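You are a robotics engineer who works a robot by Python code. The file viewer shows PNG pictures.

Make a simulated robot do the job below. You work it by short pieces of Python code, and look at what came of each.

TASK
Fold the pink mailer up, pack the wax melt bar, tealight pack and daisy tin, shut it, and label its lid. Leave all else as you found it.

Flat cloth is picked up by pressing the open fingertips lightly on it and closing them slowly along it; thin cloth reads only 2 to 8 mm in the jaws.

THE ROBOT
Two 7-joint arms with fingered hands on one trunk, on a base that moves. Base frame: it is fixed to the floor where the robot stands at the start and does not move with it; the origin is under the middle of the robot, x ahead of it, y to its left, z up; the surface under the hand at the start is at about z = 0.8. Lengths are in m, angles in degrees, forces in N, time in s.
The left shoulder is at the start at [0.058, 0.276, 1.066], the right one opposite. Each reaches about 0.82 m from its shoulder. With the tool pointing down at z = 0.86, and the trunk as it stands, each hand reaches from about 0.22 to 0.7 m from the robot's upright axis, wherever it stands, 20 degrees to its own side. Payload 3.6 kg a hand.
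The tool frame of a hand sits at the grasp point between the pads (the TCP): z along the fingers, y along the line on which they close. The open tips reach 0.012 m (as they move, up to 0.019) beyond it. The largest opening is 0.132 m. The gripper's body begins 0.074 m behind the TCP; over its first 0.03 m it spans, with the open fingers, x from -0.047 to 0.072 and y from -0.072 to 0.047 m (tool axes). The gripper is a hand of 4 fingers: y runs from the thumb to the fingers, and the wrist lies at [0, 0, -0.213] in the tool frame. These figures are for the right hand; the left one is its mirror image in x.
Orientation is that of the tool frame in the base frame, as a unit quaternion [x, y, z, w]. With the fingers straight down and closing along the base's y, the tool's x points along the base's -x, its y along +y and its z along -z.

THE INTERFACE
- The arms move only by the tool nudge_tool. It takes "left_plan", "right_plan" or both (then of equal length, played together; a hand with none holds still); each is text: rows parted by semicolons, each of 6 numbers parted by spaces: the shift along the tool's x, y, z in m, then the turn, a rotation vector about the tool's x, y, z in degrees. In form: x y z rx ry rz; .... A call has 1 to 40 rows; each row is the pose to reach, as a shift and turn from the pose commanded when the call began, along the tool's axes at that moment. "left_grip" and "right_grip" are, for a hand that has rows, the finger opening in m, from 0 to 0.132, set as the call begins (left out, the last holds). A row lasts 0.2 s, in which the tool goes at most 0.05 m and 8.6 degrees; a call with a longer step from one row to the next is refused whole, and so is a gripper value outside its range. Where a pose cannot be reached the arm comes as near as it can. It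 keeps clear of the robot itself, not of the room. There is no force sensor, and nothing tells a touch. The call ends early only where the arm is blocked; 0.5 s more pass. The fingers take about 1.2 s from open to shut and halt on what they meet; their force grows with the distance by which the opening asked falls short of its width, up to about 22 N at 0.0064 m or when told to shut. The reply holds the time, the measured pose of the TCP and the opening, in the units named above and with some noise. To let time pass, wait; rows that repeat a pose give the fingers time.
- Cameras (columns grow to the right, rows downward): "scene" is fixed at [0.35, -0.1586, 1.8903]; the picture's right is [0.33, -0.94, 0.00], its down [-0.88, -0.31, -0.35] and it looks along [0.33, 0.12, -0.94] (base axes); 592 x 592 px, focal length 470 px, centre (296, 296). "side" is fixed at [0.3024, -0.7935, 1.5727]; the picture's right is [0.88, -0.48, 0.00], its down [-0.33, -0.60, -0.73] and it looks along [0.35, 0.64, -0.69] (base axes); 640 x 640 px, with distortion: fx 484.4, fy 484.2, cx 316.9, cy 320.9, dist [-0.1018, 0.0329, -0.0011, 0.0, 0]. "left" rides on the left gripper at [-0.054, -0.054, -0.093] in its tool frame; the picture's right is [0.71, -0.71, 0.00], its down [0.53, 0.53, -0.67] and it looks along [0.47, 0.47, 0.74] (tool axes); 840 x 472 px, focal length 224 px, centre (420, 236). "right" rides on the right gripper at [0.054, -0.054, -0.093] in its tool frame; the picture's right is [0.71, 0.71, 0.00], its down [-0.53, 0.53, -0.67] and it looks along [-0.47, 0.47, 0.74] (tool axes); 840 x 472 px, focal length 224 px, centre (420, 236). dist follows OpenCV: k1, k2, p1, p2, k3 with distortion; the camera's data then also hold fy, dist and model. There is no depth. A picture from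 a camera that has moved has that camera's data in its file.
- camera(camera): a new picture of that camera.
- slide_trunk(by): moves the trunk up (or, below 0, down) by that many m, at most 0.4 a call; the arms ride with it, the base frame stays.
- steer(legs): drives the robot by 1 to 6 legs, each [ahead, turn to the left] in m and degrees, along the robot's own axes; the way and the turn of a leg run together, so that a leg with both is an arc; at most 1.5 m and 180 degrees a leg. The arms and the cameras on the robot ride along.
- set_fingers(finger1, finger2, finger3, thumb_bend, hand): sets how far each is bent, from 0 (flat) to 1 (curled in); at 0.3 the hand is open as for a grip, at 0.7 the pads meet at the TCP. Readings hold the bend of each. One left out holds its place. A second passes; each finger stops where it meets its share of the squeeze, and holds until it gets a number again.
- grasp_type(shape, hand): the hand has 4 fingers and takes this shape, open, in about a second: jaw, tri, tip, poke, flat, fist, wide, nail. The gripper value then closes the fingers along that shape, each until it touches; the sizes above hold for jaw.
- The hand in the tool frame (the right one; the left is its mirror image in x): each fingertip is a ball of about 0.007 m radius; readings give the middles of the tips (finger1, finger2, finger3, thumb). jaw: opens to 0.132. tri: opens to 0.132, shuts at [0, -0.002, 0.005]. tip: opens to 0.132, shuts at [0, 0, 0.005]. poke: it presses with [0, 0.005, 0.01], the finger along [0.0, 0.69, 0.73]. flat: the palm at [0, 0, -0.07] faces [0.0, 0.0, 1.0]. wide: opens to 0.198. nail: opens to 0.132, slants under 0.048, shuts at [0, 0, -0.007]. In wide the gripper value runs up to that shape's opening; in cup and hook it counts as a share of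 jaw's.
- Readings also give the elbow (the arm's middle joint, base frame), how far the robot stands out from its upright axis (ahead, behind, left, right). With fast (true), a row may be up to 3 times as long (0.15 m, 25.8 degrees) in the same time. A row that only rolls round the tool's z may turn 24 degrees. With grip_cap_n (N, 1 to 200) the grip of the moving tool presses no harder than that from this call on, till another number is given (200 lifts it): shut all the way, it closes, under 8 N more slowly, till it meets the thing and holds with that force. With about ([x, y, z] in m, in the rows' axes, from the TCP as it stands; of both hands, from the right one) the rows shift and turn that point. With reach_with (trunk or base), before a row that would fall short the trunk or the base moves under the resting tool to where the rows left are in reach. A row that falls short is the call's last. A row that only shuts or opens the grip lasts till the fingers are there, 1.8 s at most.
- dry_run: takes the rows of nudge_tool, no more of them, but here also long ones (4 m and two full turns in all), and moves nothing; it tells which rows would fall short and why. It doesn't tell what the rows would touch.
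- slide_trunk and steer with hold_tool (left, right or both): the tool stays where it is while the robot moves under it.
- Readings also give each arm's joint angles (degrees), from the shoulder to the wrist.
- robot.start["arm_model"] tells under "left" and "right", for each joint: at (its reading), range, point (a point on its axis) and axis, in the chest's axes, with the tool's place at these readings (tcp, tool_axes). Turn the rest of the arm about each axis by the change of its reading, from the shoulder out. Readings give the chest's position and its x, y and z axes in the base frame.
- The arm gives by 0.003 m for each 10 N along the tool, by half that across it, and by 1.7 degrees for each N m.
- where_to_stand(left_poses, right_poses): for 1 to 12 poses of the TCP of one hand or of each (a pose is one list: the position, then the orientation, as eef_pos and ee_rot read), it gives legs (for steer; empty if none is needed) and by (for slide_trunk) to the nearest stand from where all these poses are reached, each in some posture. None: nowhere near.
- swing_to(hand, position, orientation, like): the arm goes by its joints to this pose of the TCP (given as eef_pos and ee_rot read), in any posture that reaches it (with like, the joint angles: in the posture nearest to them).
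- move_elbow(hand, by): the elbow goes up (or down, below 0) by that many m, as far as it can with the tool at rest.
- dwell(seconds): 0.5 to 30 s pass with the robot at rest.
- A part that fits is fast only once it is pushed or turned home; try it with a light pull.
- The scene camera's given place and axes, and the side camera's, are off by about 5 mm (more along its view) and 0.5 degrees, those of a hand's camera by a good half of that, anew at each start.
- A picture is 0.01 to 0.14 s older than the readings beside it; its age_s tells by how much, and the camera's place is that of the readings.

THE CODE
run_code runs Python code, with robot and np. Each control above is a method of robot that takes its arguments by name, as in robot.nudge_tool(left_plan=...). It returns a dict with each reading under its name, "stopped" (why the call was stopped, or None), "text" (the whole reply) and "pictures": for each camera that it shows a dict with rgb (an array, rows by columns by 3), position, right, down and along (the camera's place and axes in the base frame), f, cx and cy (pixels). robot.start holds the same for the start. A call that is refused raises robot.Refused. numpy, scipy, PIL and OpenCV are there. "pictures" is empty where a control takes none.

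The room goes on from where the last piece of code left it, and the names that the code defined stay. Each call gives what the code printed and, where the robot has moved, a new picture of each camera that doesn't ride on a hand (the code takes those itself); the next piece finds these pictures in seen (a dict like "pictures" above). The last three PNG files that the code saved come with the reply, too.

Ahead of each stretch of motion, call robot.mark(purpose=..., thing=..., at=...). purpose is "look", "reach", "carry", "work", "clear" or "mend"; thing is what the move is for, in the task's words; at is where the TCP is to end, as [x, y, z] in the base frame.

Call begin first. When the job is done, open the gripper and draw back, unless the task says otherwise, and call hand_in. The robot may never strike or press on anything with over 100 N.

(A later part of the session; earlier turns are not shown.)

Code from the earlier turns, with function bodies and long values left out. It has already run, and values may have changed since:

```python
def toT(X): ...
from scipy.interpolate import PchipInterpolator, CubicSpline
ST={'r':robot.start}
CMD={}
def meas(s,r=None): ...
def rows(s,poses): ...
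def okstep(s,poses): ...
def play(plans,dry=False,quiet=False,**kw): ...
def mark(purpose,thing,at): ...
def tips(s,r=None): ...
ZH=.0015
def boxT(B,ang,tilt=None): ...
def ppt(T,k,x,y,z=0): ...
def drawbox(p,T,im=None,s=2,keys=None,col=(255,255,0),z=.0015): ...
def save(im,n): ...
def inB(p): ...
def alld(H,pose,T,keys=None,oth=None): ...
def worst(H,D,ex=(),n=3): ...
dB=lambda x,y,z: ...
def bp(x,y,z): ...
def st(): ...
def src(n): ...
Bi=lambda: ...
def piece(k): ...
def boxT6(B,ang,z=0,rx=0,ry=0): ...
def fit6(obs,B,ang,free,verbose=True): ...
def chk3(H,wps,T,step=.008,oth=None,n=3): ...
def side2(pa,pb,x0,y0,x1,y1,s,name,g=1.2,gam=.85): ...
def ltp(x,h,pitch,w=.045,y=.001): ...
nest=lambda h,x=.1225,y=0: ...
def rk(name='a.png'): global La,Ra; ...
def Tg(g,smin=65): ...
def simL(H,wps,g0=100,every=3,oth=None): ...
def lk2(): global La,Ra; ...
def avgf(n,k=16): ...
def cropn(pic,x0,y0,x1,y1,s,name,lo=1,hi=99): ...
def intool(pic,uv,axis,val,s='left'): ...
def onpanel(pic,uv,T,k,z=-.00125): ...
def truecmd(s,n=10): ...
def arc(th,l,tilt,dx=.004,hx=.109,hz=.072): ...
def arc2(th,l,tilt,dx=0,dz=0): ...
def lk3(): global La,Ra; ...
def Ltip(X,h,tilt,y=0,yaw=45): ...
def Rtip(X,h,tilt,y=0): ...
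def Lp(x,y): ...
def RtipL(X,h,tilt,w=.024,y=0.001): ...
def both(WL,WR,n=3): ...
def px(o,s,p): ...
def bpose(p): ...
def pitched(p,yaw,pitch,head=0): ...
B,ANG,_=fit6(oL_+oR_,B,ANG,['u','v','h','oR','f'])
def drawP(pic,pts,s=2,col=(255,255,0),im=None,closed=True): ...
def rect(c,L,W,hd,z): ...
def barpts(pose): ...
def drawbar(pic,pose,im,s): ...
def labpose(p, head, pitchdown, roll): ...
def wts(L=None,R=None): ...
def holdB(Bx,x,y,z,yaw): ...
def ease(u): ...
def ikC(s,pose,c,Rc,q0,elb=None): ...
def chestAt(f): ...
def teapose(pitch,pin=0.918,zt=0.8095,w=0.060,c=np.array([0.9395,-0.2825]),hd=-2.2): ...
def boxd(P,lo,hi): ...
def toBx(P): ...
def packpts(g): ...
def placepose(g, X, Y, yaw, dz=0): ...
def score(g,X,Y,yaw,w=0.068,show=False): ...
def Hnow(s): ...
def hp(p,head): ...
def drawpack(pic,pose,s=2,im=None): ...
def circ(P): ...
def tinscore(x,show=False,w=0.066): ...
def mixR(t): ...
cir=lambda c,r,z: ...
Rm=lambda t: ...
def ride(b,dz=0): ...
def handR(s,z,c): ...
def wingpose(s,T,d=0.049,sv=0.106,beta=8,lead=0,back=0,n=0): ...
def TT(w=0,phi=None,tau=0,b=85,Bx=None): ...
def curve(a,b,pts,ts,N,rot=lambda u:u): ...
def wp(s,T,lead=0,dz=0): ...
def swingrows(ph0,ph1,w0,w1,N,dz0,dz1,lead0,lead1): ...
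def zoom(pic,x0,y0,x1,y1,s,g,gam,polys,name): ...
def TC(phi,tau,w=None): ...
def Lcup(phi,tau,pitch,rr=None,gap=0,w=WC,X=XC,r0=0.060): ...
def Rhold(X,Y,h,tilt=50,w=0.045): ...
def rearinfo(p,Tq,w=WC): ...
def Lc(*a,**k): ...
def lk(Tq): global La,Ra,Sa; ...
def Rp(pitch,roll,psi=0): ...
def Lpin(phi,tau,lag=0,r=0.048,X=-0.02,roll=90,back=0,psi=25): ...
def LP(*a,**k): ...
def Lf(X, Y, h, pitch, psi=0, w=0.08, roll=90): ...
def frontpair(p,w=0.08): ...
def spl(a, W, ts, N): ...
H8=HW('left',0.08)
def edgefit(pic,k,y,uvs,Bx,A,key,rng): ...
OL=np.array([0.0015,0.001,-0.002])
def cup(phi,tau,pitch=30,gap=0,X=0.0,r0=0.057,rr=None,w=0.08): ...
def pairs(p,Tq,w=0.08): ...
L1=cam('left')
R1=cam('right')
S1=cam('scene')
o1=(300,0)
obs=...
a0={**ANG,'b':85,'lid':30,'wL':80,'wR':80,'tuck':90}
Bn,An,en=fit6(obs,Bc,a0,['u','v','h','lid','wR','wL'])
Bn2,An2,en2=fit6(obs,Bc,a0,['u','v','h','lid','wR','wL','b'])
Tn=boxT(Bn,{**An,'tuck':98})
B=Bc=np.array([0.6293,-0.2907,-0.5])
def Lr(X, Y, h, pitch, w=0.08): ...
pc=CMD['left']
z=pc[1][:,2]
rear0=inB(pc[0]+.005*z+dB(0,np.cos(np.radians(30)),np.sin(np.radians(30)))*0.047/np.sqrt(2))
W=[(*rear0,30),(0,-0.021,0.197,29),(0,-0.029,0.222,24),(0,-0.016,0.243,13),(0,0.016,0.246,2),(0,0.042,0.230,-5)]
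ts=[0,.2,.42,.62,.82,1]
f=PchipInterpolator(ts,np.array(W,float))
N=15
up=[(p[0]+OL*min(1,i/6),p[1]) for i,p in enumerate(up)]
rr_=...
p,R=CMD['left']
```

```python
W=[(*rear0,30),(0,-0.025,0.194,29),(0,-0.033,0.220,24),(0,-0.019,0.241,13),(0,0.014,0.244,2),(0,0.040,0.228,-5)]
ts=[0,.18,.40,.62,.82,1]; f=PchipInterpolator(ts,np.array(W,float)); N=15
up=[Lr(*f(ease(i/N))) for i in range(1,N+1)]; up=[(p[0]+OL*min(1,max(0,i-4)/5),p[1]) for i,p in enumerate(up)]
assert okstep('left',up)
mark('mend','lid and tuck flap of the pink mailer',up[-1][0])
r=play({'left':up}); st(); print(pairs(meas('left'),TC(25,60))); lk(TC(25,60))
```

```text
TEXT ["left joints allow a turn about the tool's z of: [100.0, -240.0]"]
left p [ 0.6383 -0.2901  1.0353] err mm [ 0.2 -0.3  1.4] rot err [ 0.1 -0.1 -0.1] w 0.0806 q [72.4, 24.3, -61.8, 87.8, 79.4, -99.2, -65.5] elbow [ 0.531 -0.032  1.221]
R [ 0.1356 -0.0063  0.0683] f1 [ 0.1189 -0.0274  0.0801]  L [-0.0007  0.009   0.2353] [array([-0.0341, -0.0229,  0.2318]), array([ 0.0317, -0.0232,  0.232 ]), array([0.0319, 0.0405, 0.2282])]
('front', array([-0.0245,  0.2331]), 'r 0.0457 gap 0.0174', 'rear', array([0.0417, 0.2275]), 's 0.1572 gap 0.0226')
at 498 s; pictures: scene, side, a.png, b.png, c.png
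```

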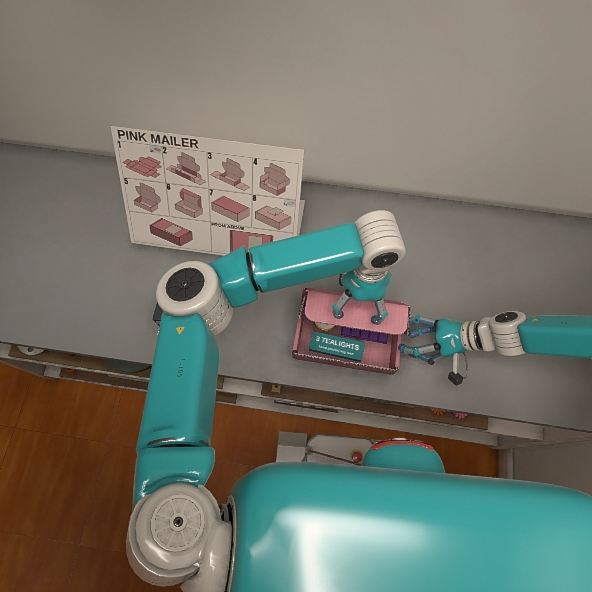

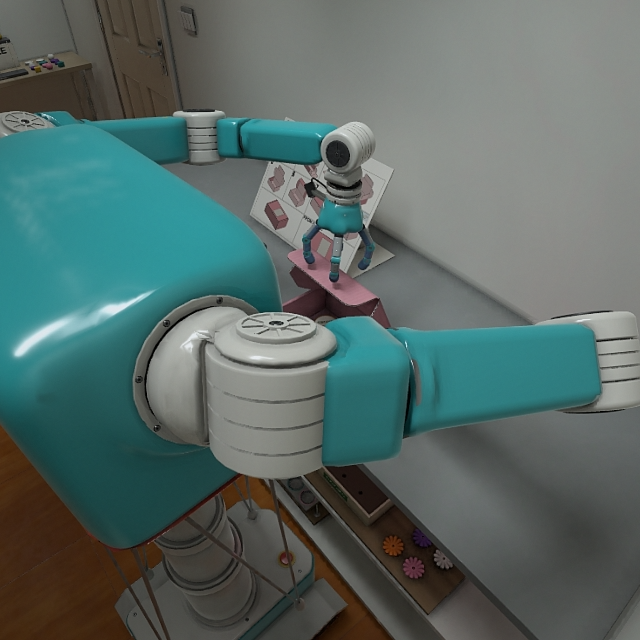

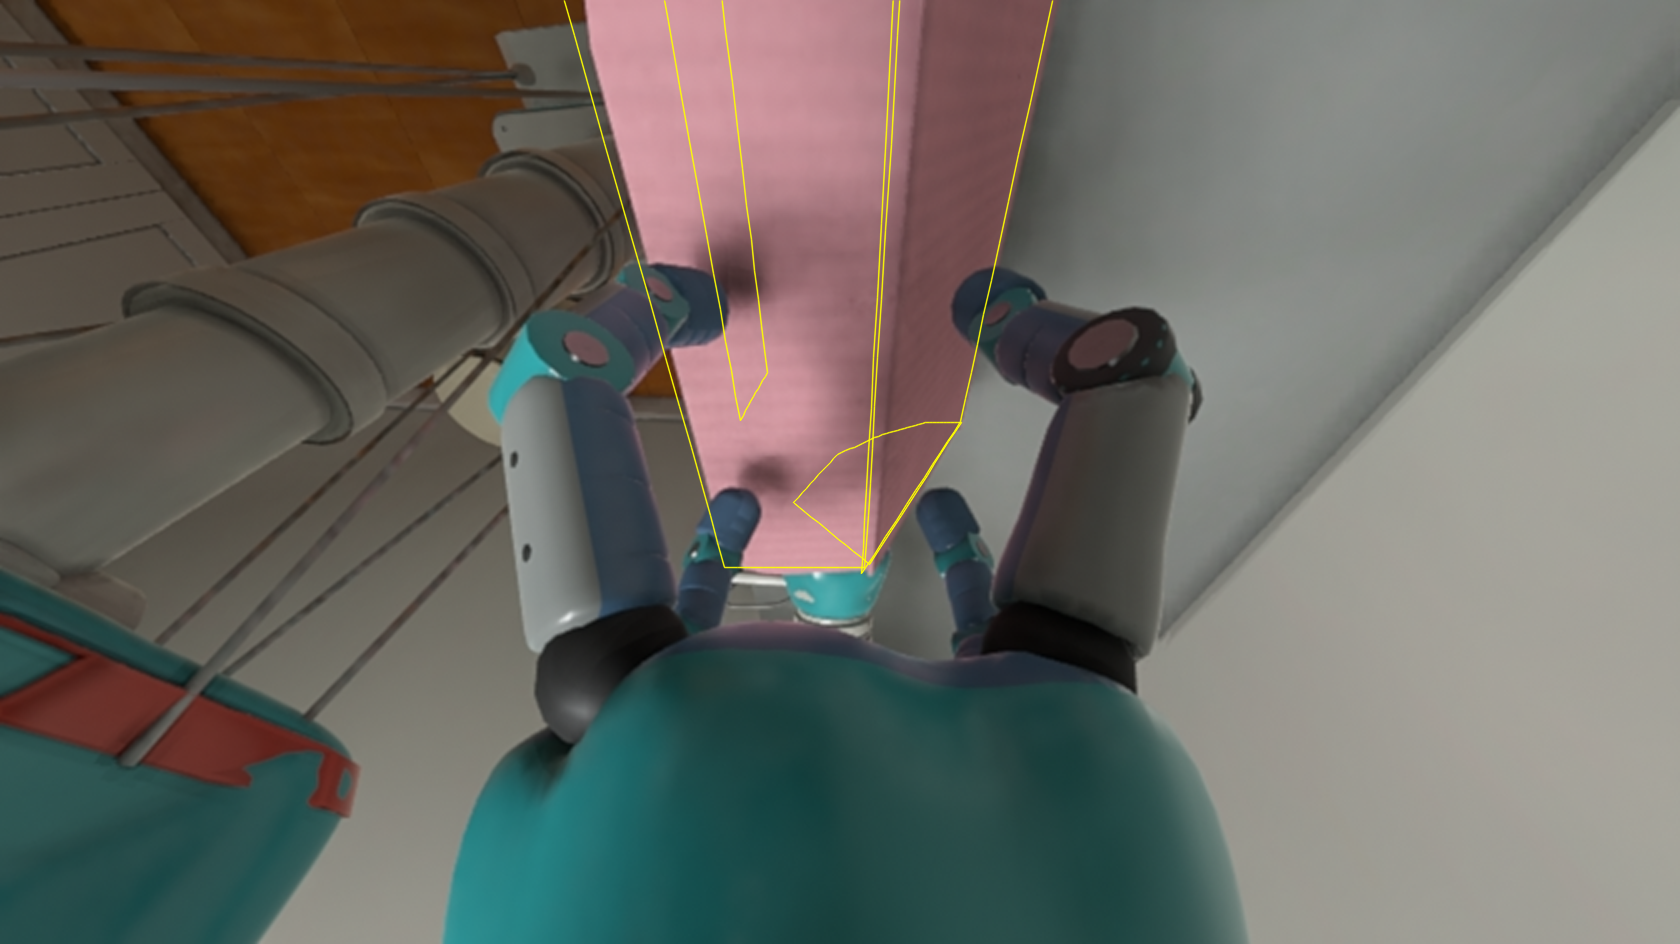

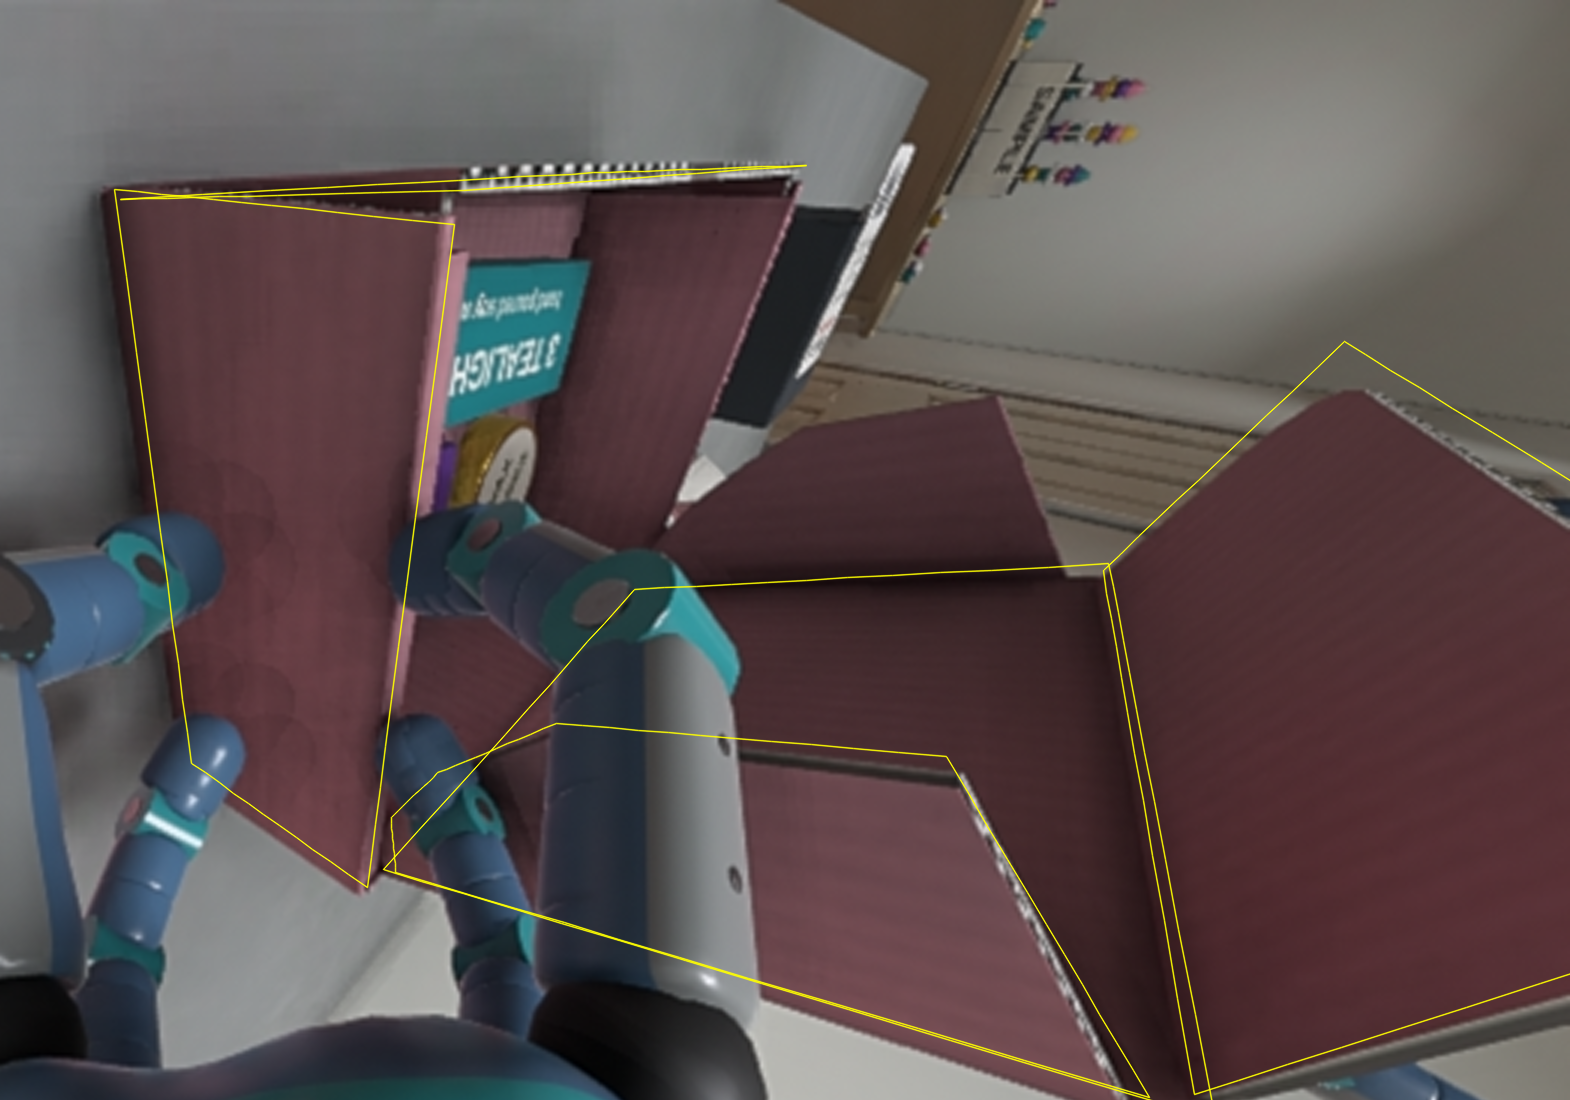

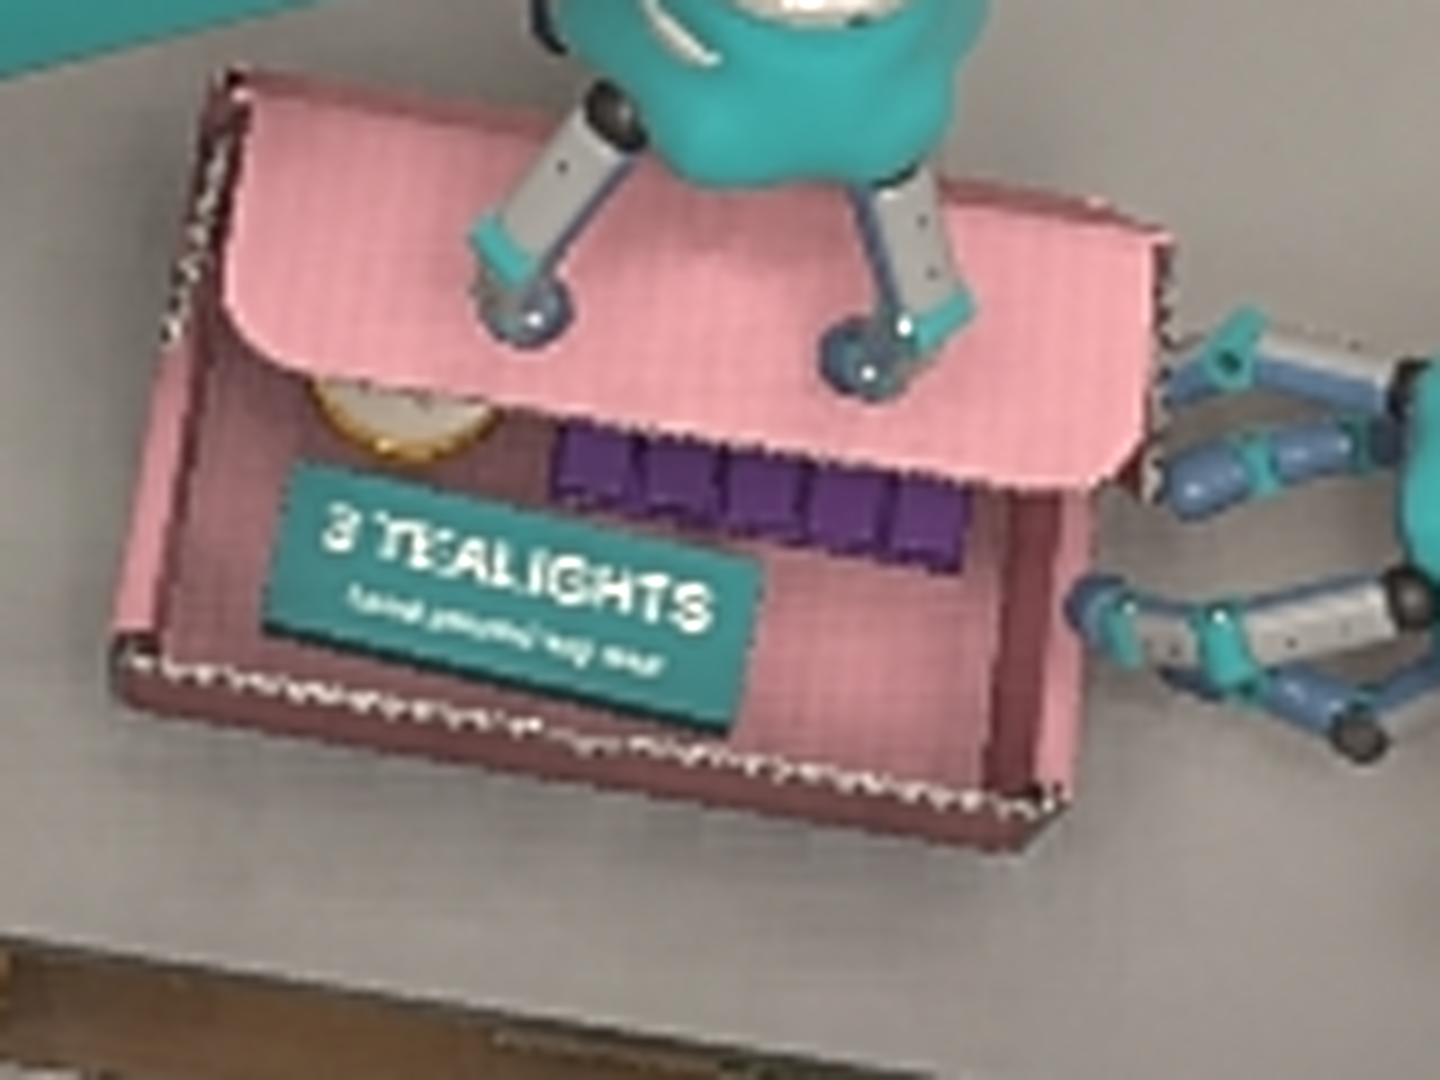

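```python
OL=np.array([0.001,0.0008,-0.0018])
def cup2(phi,tau,r,delta,gap=0,X=0.0,w=0.08):
    P=inB(ppt(TC(phi,tau),'tuck',X,0.2898675+r,-(ZH+0.0068+gap))); p=Lf(*P,phi-delta,0,w); return (p[0]+OL,p[1])
Q1=[(23.7,57,.049,30,.007),(23.7,57,.0495,31,0),(24,66,.0487,32,0),(24.5,76,.0475,33,0),(25.5,86,.0463,34,0),(27.5,94,.0452,35,0),(31,100,.0445,36,0),(35.5,103,.044,36.5,0),(40.5,104,.044,36.5,0),(45.5,104,.044,36.5,0),(50,104,.044,36.5,0),(54,104,.044,36.5,0)]
Q2=[(57.5,104,.044,36.5,0),(60.5,104,.044,36.5,0),(63,104,.044,36.5,0),(65.5,102,.0443,36.5,0),(68,98,.0445,36.5,0)]
q1=[cup2(*x) for x in Q1]; q2=[cup2(*x) for x in Q2]
for x,p in zip(Q1+Q2,q1+q2):
    q=(p[0]-OL,p[1]); Tq=TC(*x[:2]); print(x[:2],*pairs(q,Tq),'tip',inB(ppt(Tq,'tuck',0,.35676))[1:].round(4),worst(H8,alld(H8,q,Tq,keys=['f','tuck','lid'],oth=(Hnow('right'),meas('right'))),ex=[(k+e,pn) for k in('f1','f2','f3','th') for e in('tip','d') for pn in('tuck','lid')],n=2))
print(okstep('left',q1+q2)); print(robot.dry_run(left_plan=rows('left',q1+q2))['text'])
```

```text
(23.7, 57) front [-0.0241  0.2279] r 0.0490 gap 0.0070 rear [0.0419 0.2206] s 0.1515 gap 0.0165 tip [-0.0443  0.2157] [(20, 'f2m', 'tuck'), (31, 'f3m', 'lid')]
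(23.7, 57) front [-0.0258  0.2211] r 0.0495 gap -0.0000 rear [0.0402 0.2127] s 0.1449 gap 0.0117 tip [-0.0443  0.2157] [(13, 'f2m', 'tuck'), (24, 'thm', 'lid')]
(24, 66) front [-0.0277  0.2129] r 0.0487 gap -0.0000 rear [0.0382 0.2037] s 0.1373 gap 0.0070 tip [-0.0458  0.2046] [(14, 'f1m', 'tuck'), (19, 'f3m', 'lid')]
(24.5, 76) front [-0.0283  0.2036] r 0.0475 gap 0.0000 rear [0.0374 0.1938] s 0.1285 gap 0.0034 tip [-0.0459  0.1919] [(15, 'f2m', 'tuck'), (15, 'thm', 'lid')]
(25.5, 86) front [-0.0285  0.1938] r 0.0463 gap -0.0000 rear [0.0372 0.184 ] s 0.1195 gap 0.0012 tip [-0.0446  0.1785] [(13, 'thm', 'lid'), (15, 'f2m', 'tuck')]
(27.5, 94) front [-0.0298  0.1842] r 0.0452 gap -0.0000 rear [0.0361 0.1755] s 0.1122 gap 0.0005 tip [-0.044   0.1658] [(13, 'thm', 'lid'), (14, 'f2m', 'tuck')]
(31, 100) front [-0.0337  0.1735] r 0.0445 gap 0.0000 rear [0.0325 0.1677] s 0.1066 gap 0.0002 tip [-0.0452  0.1525] [(13, 'f2m', 'tuck'), (13, 'thm', 'lid')]
(35.5, 103) front [-0.0396  0.1627] r 0.0440 gap -0.0000 rear [0.0269 0.1616] s 0.1038 gap 0.0004 tip [-0.0485  0.1401] [(13, 'f2m', 'tuck'), (13, 'thm', 'lid')]
(40.5, 104) front [-0.0465  0.1514] r 0.0440 gap 0.0000 rear [0.0198 0.156 ] s 0.1031 gap 0.0004 tip [-0.053   0.1279] [(13, 'f1m', 'tuck'), (13, 'thm', 'lid')]
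(45.5, 104) front [-0.0529  0.14  ] r 0.0440 gap 0.0000 rear [0.0127 0.1504] s 0.1031 gap 0.0004 tip [-0.0574  0.1161] [(13, 'f1m', 'tuck'), (13, 'thm', 'lid')]
(50, 104) front [-0.0579  0.1294] r 0.0440 gap 0.0000 rear [0.0068 0.1449] s 0.1031 gap 0.0004 tip [-0.0604  0.1052] [(13, 'f2m', 'tuck'), (13, 'thm', 'lid')]
(54, 104) front [-0.0615  0.1196] r 0.0440 gap 0.0000 rear [0.0019 0.1396] s 0.1031 gap 0.0004 tip [-0.0624  0.0953] [(13, 'f2m', 'tuck'), (13, 'thm', 'lid')]
(57.5, 104) front [-0.0642  0.1109] r 0.0440 gap -0.0000 rear [-0.0021  0.1347] s 0.1031 gap 0.0004 tip [-0.0636  0.0866] [(13, 'f2m', 'tuck'), (13, 'thm', 'lid')]
(60.5, 104) front [-0.066   0.1033] r 0.0440 gap 0.0000 rear [-0.0053  0.1303] s 0.1031 gap 0.0004 tip [-0.0641  0.079 ] [(13, 'f2m', 'tuck'), (13, 'thm', 'lid')]
(63, 104) front [-0.0672  0.0969] r 0.0440 gap 0.0000 rear [-0.0078  0.1266] s 0.1031 gap 0.0004 tip [-0.0643  0.0727] [(13, 'f1m', 'tuck'), (13, 'thm', 'lid')]
(65.5, 102) front [-0.0697  0.0907] r 0.0443 gap -0.0000 rear [-0.0116  0.123 ] s 0.1046 gap 0.0001 tip [-0.0665  0.0669] [(12, 'f1tip', 'f'), (12, 'f3m', 'lid')]
(68, 98) front [-0.0733  0.0852] r 0.0445 gap -0.0000 rear [-0.0167  0.1199] s 0.1077 gap -0.0001 tip [-0.0707  0.0615] [(6, 'f2tip', 'f'), (12, 'f3m', 'lid')]
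True
every row is in reach
left fingertips at the last pose, as now bent (base frame): [[0.595, -0.151, 0.884], [0.606, -0.215, 0.885], [0.661, -0.206, 0.919], [0.65, -0.141, 0.919]]
at 498 s; pictures: scene, side
```

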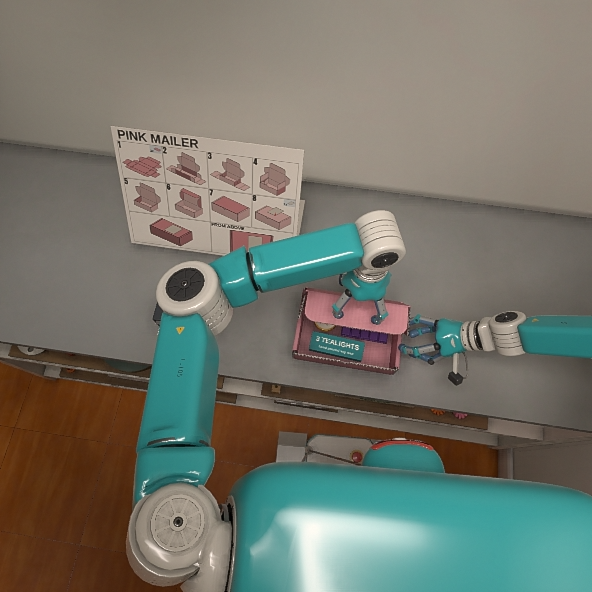

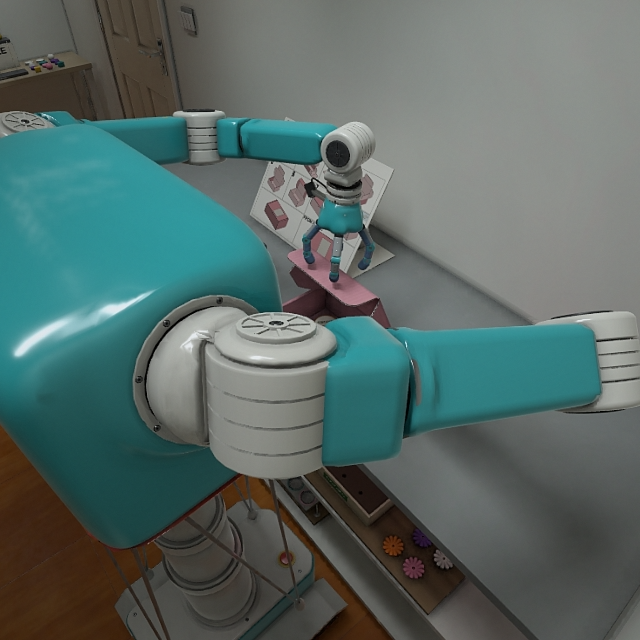

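```python
seq=q1[:8]
mark('work','lid and tuck flap of the pink mailer',seq[-1][0])
r=play({'left':seq}); st(); print(pairs(meas('left'),TC(35.5,103))); lk(TC(35.5,103))
```

```text
TEXT ["left joints allow a turn about the tool's z of: [110.0, -250.0]"]
left p [ 0.6237 -0.2911  0.9691] err mm [-0.3 -1.3  3.8] rot err [-0.2 -0.1 -0.4] w 0.0818 q [65.8, 24.1, -67.0, 91.9, 70.1, -92.3, -63.1] elbow [ 0.512 -0.023  1.181]
R [ 0.1338 -0.0061  0.0682] f1 [ 0.1168 -0.0279  0.081 ]  L [ 0.0005 -0.0056  0.1691] [array([-0.0342, -0.0395,  0.1647]), array([ 0.0342, -0.0394,  0.1646]), array([0.0352, 0.0281, 0.164 ])]
('front', array([-0.0389,  0.1646]), 'r 0.0421 gap 0.0007', 'rear', array([0.0275, 0.1636]), 's 0.1051 gap 0.0021')
at 500 s; pictures: scene, side, a.png, b.png, c.png
```

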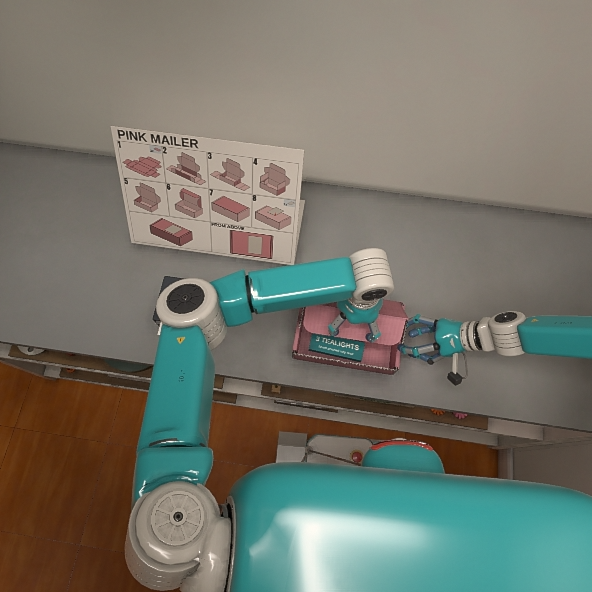

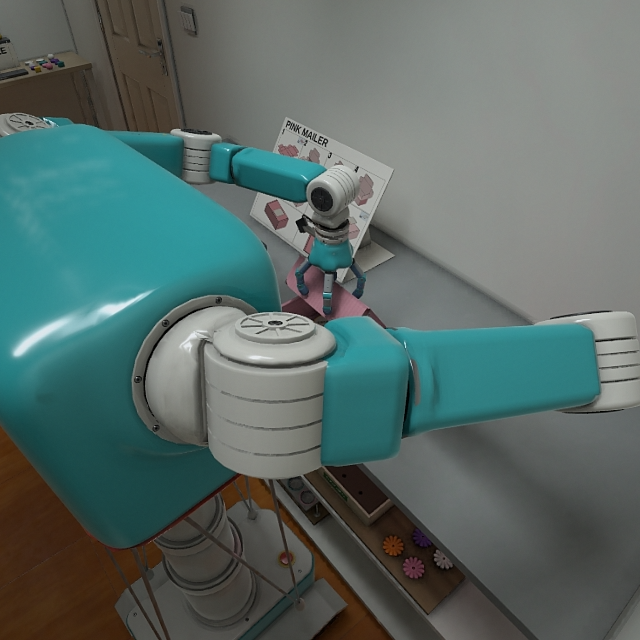

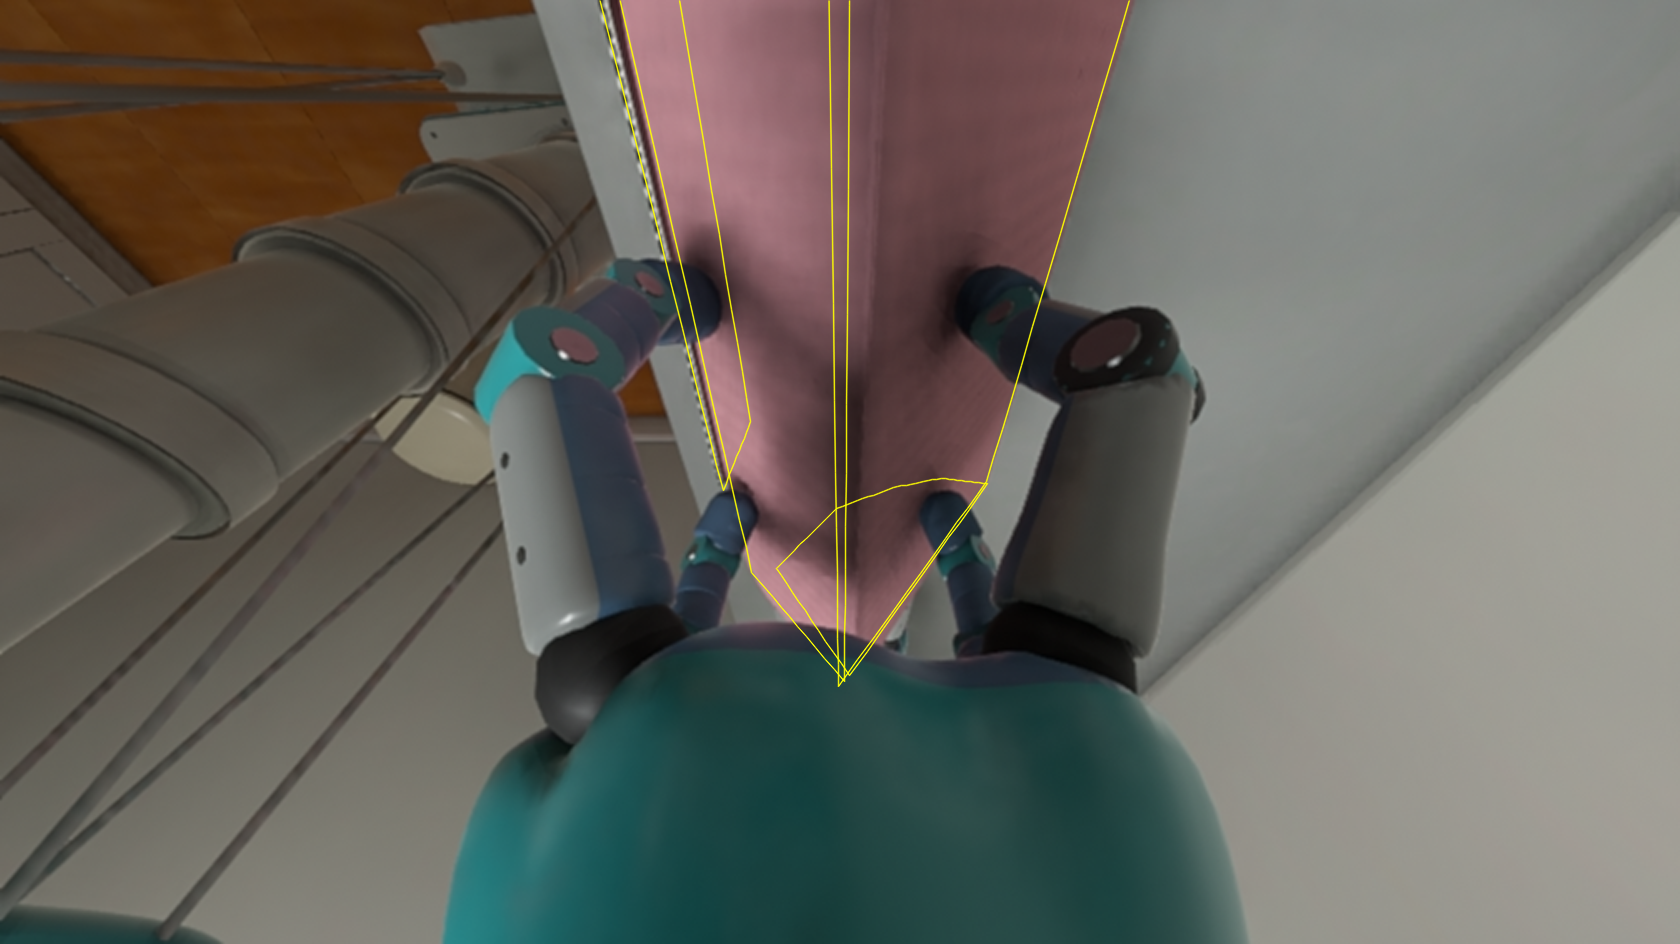

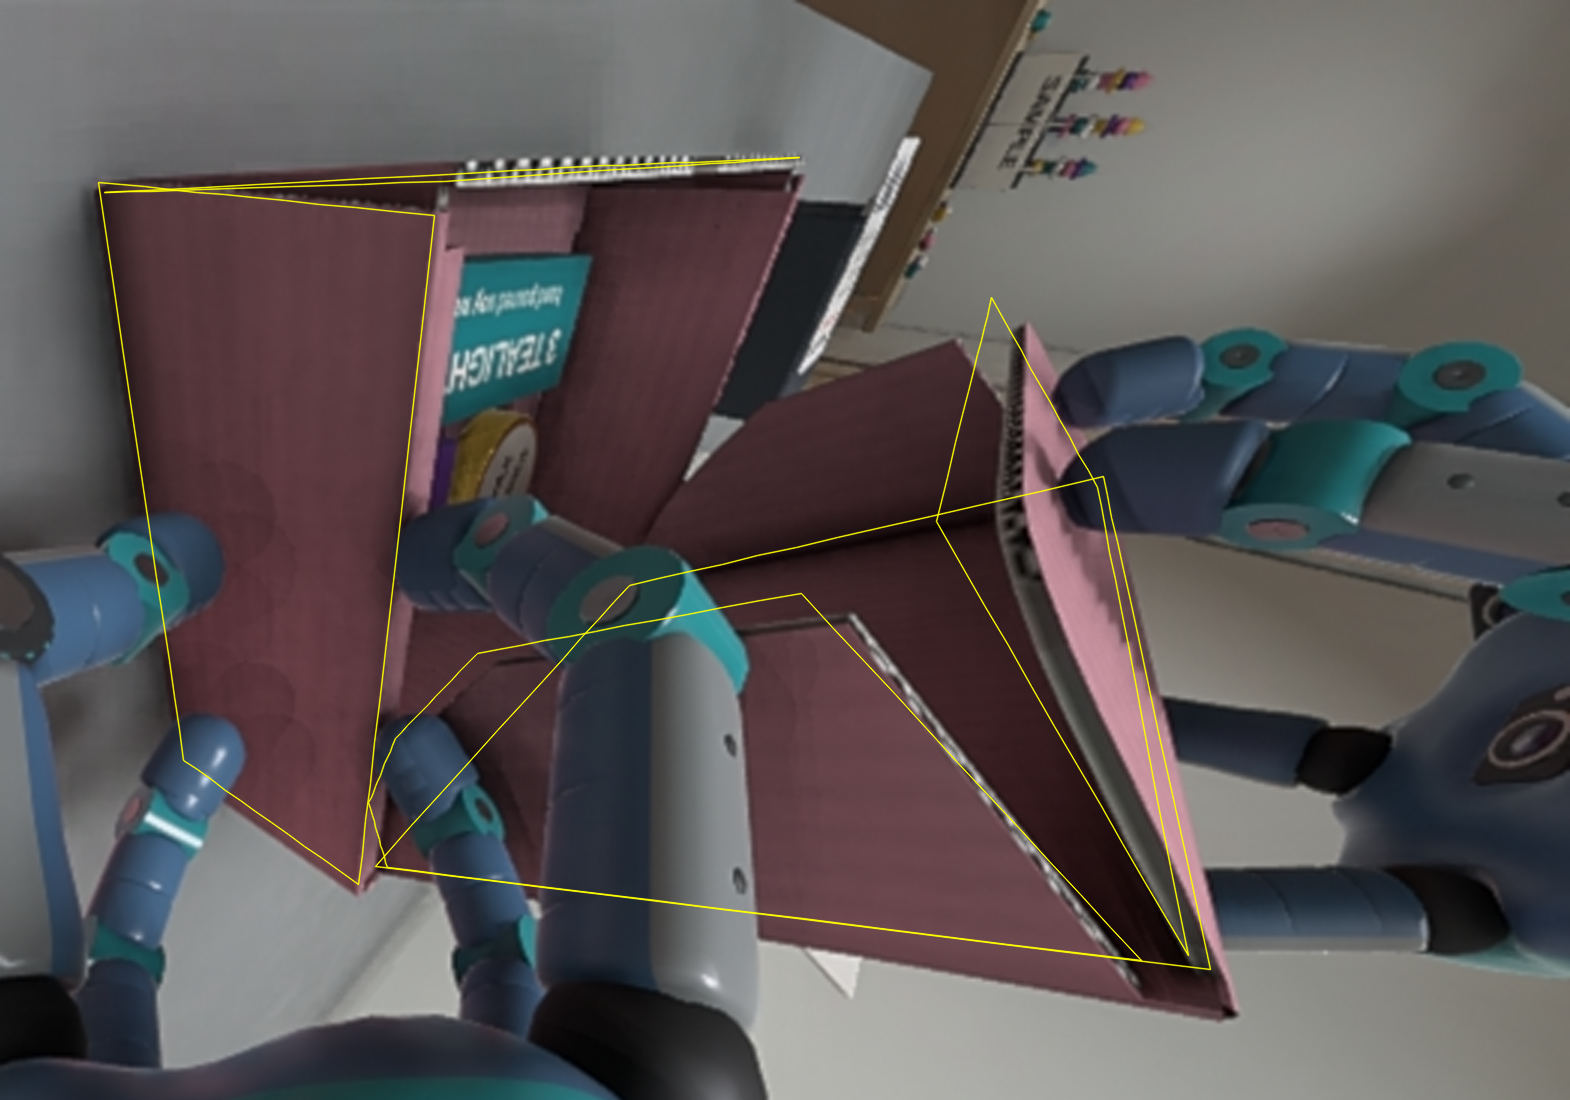

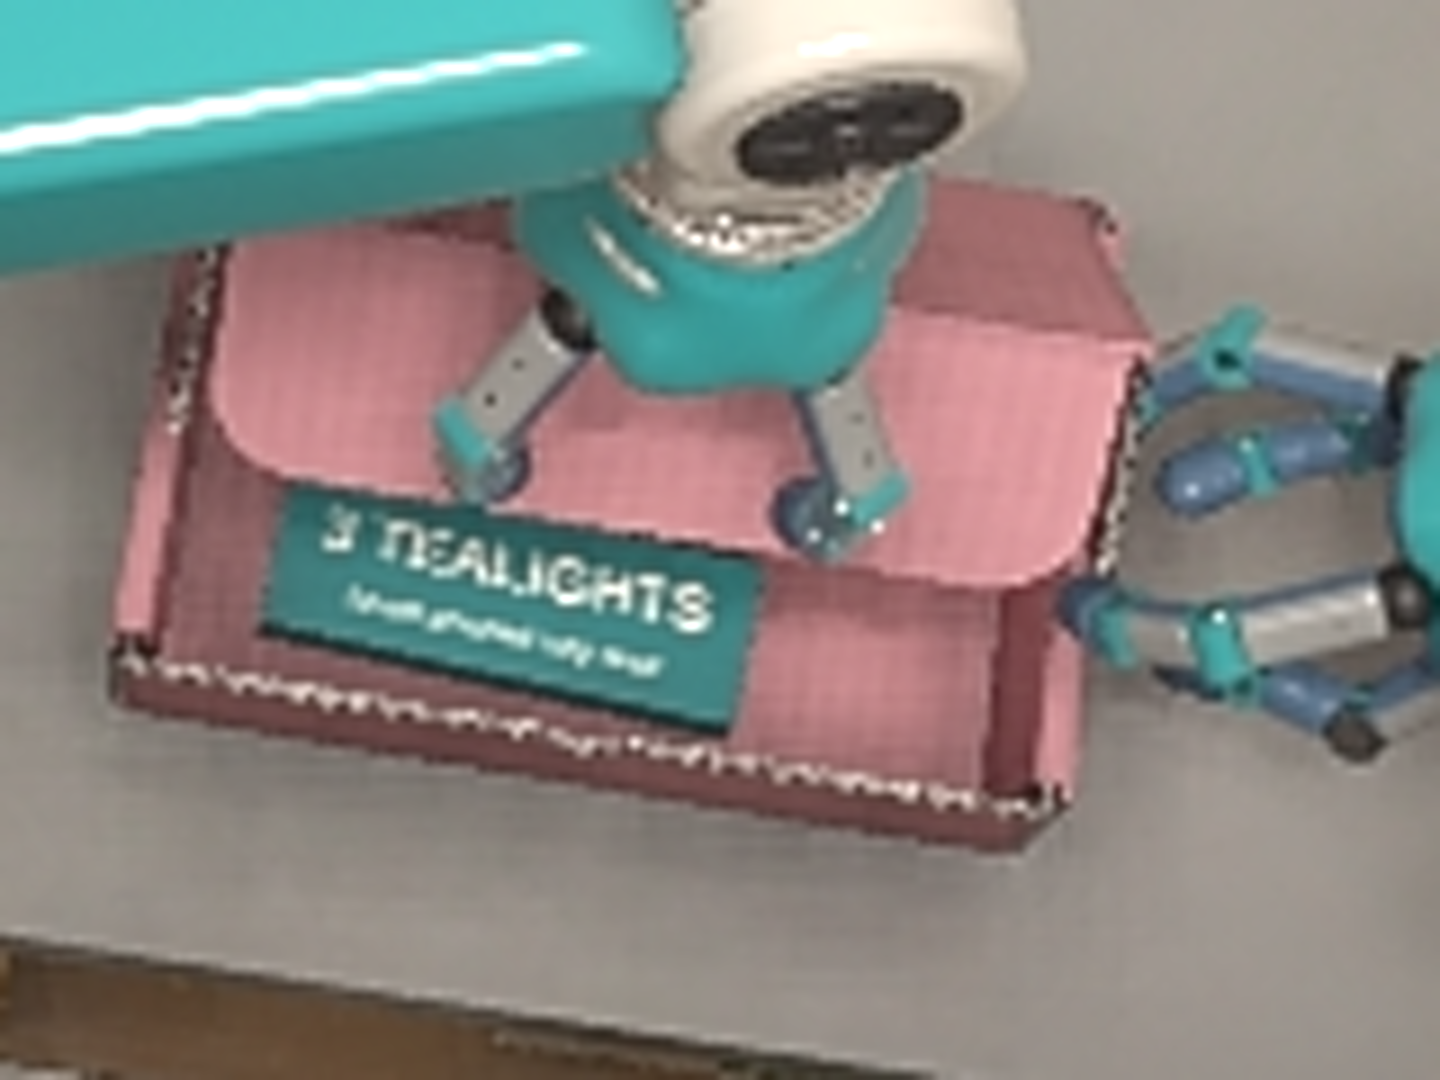

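```python
seq=q1[8:]+q2[:2]
mark('work','lid and tuck flap of the pink mailer',seq[-1][0])
r=play({'left':seq}); st(); print(pairs(meas('left'),TC(60.5,104))); lk(TC(58.5,102))
```

```text
TEXT ["left joints allow a turn about the tool's z of: [180.0, -200.0]"]
left p [ 0.5899 -0.2907  0.9222] err mm [-2.7 -1.1  2.6] rot err [-0.  -0.1 -0.1] w 0.0801 q [58.7, 26.6, -80.2, 112.4, 36.1, -88.4, -42.4] elbow [ 0.495 -0.003  1.144]
R [ 0.1339 -0.0062  0.0683] f1 [ 0.1177 -0.0274  0.0805]  L [ 0.0003 -0.0394  0.1222] [array([-0.0327, -0.0674,  0.1036]), array([ 0.0338, -0.0676,  0.1031]), array([ 0.0343, -0.0065,  0.1304])]
('front', array([-0.0677,  0.1041]), 'r 0.0437 gap 0.0018', 'rear', array([-0.007 ,  0.1312]), 's 0.1050 gap 0.0003')
at 502 s; pictures: scene, side, a.png, b.png, c.png
```

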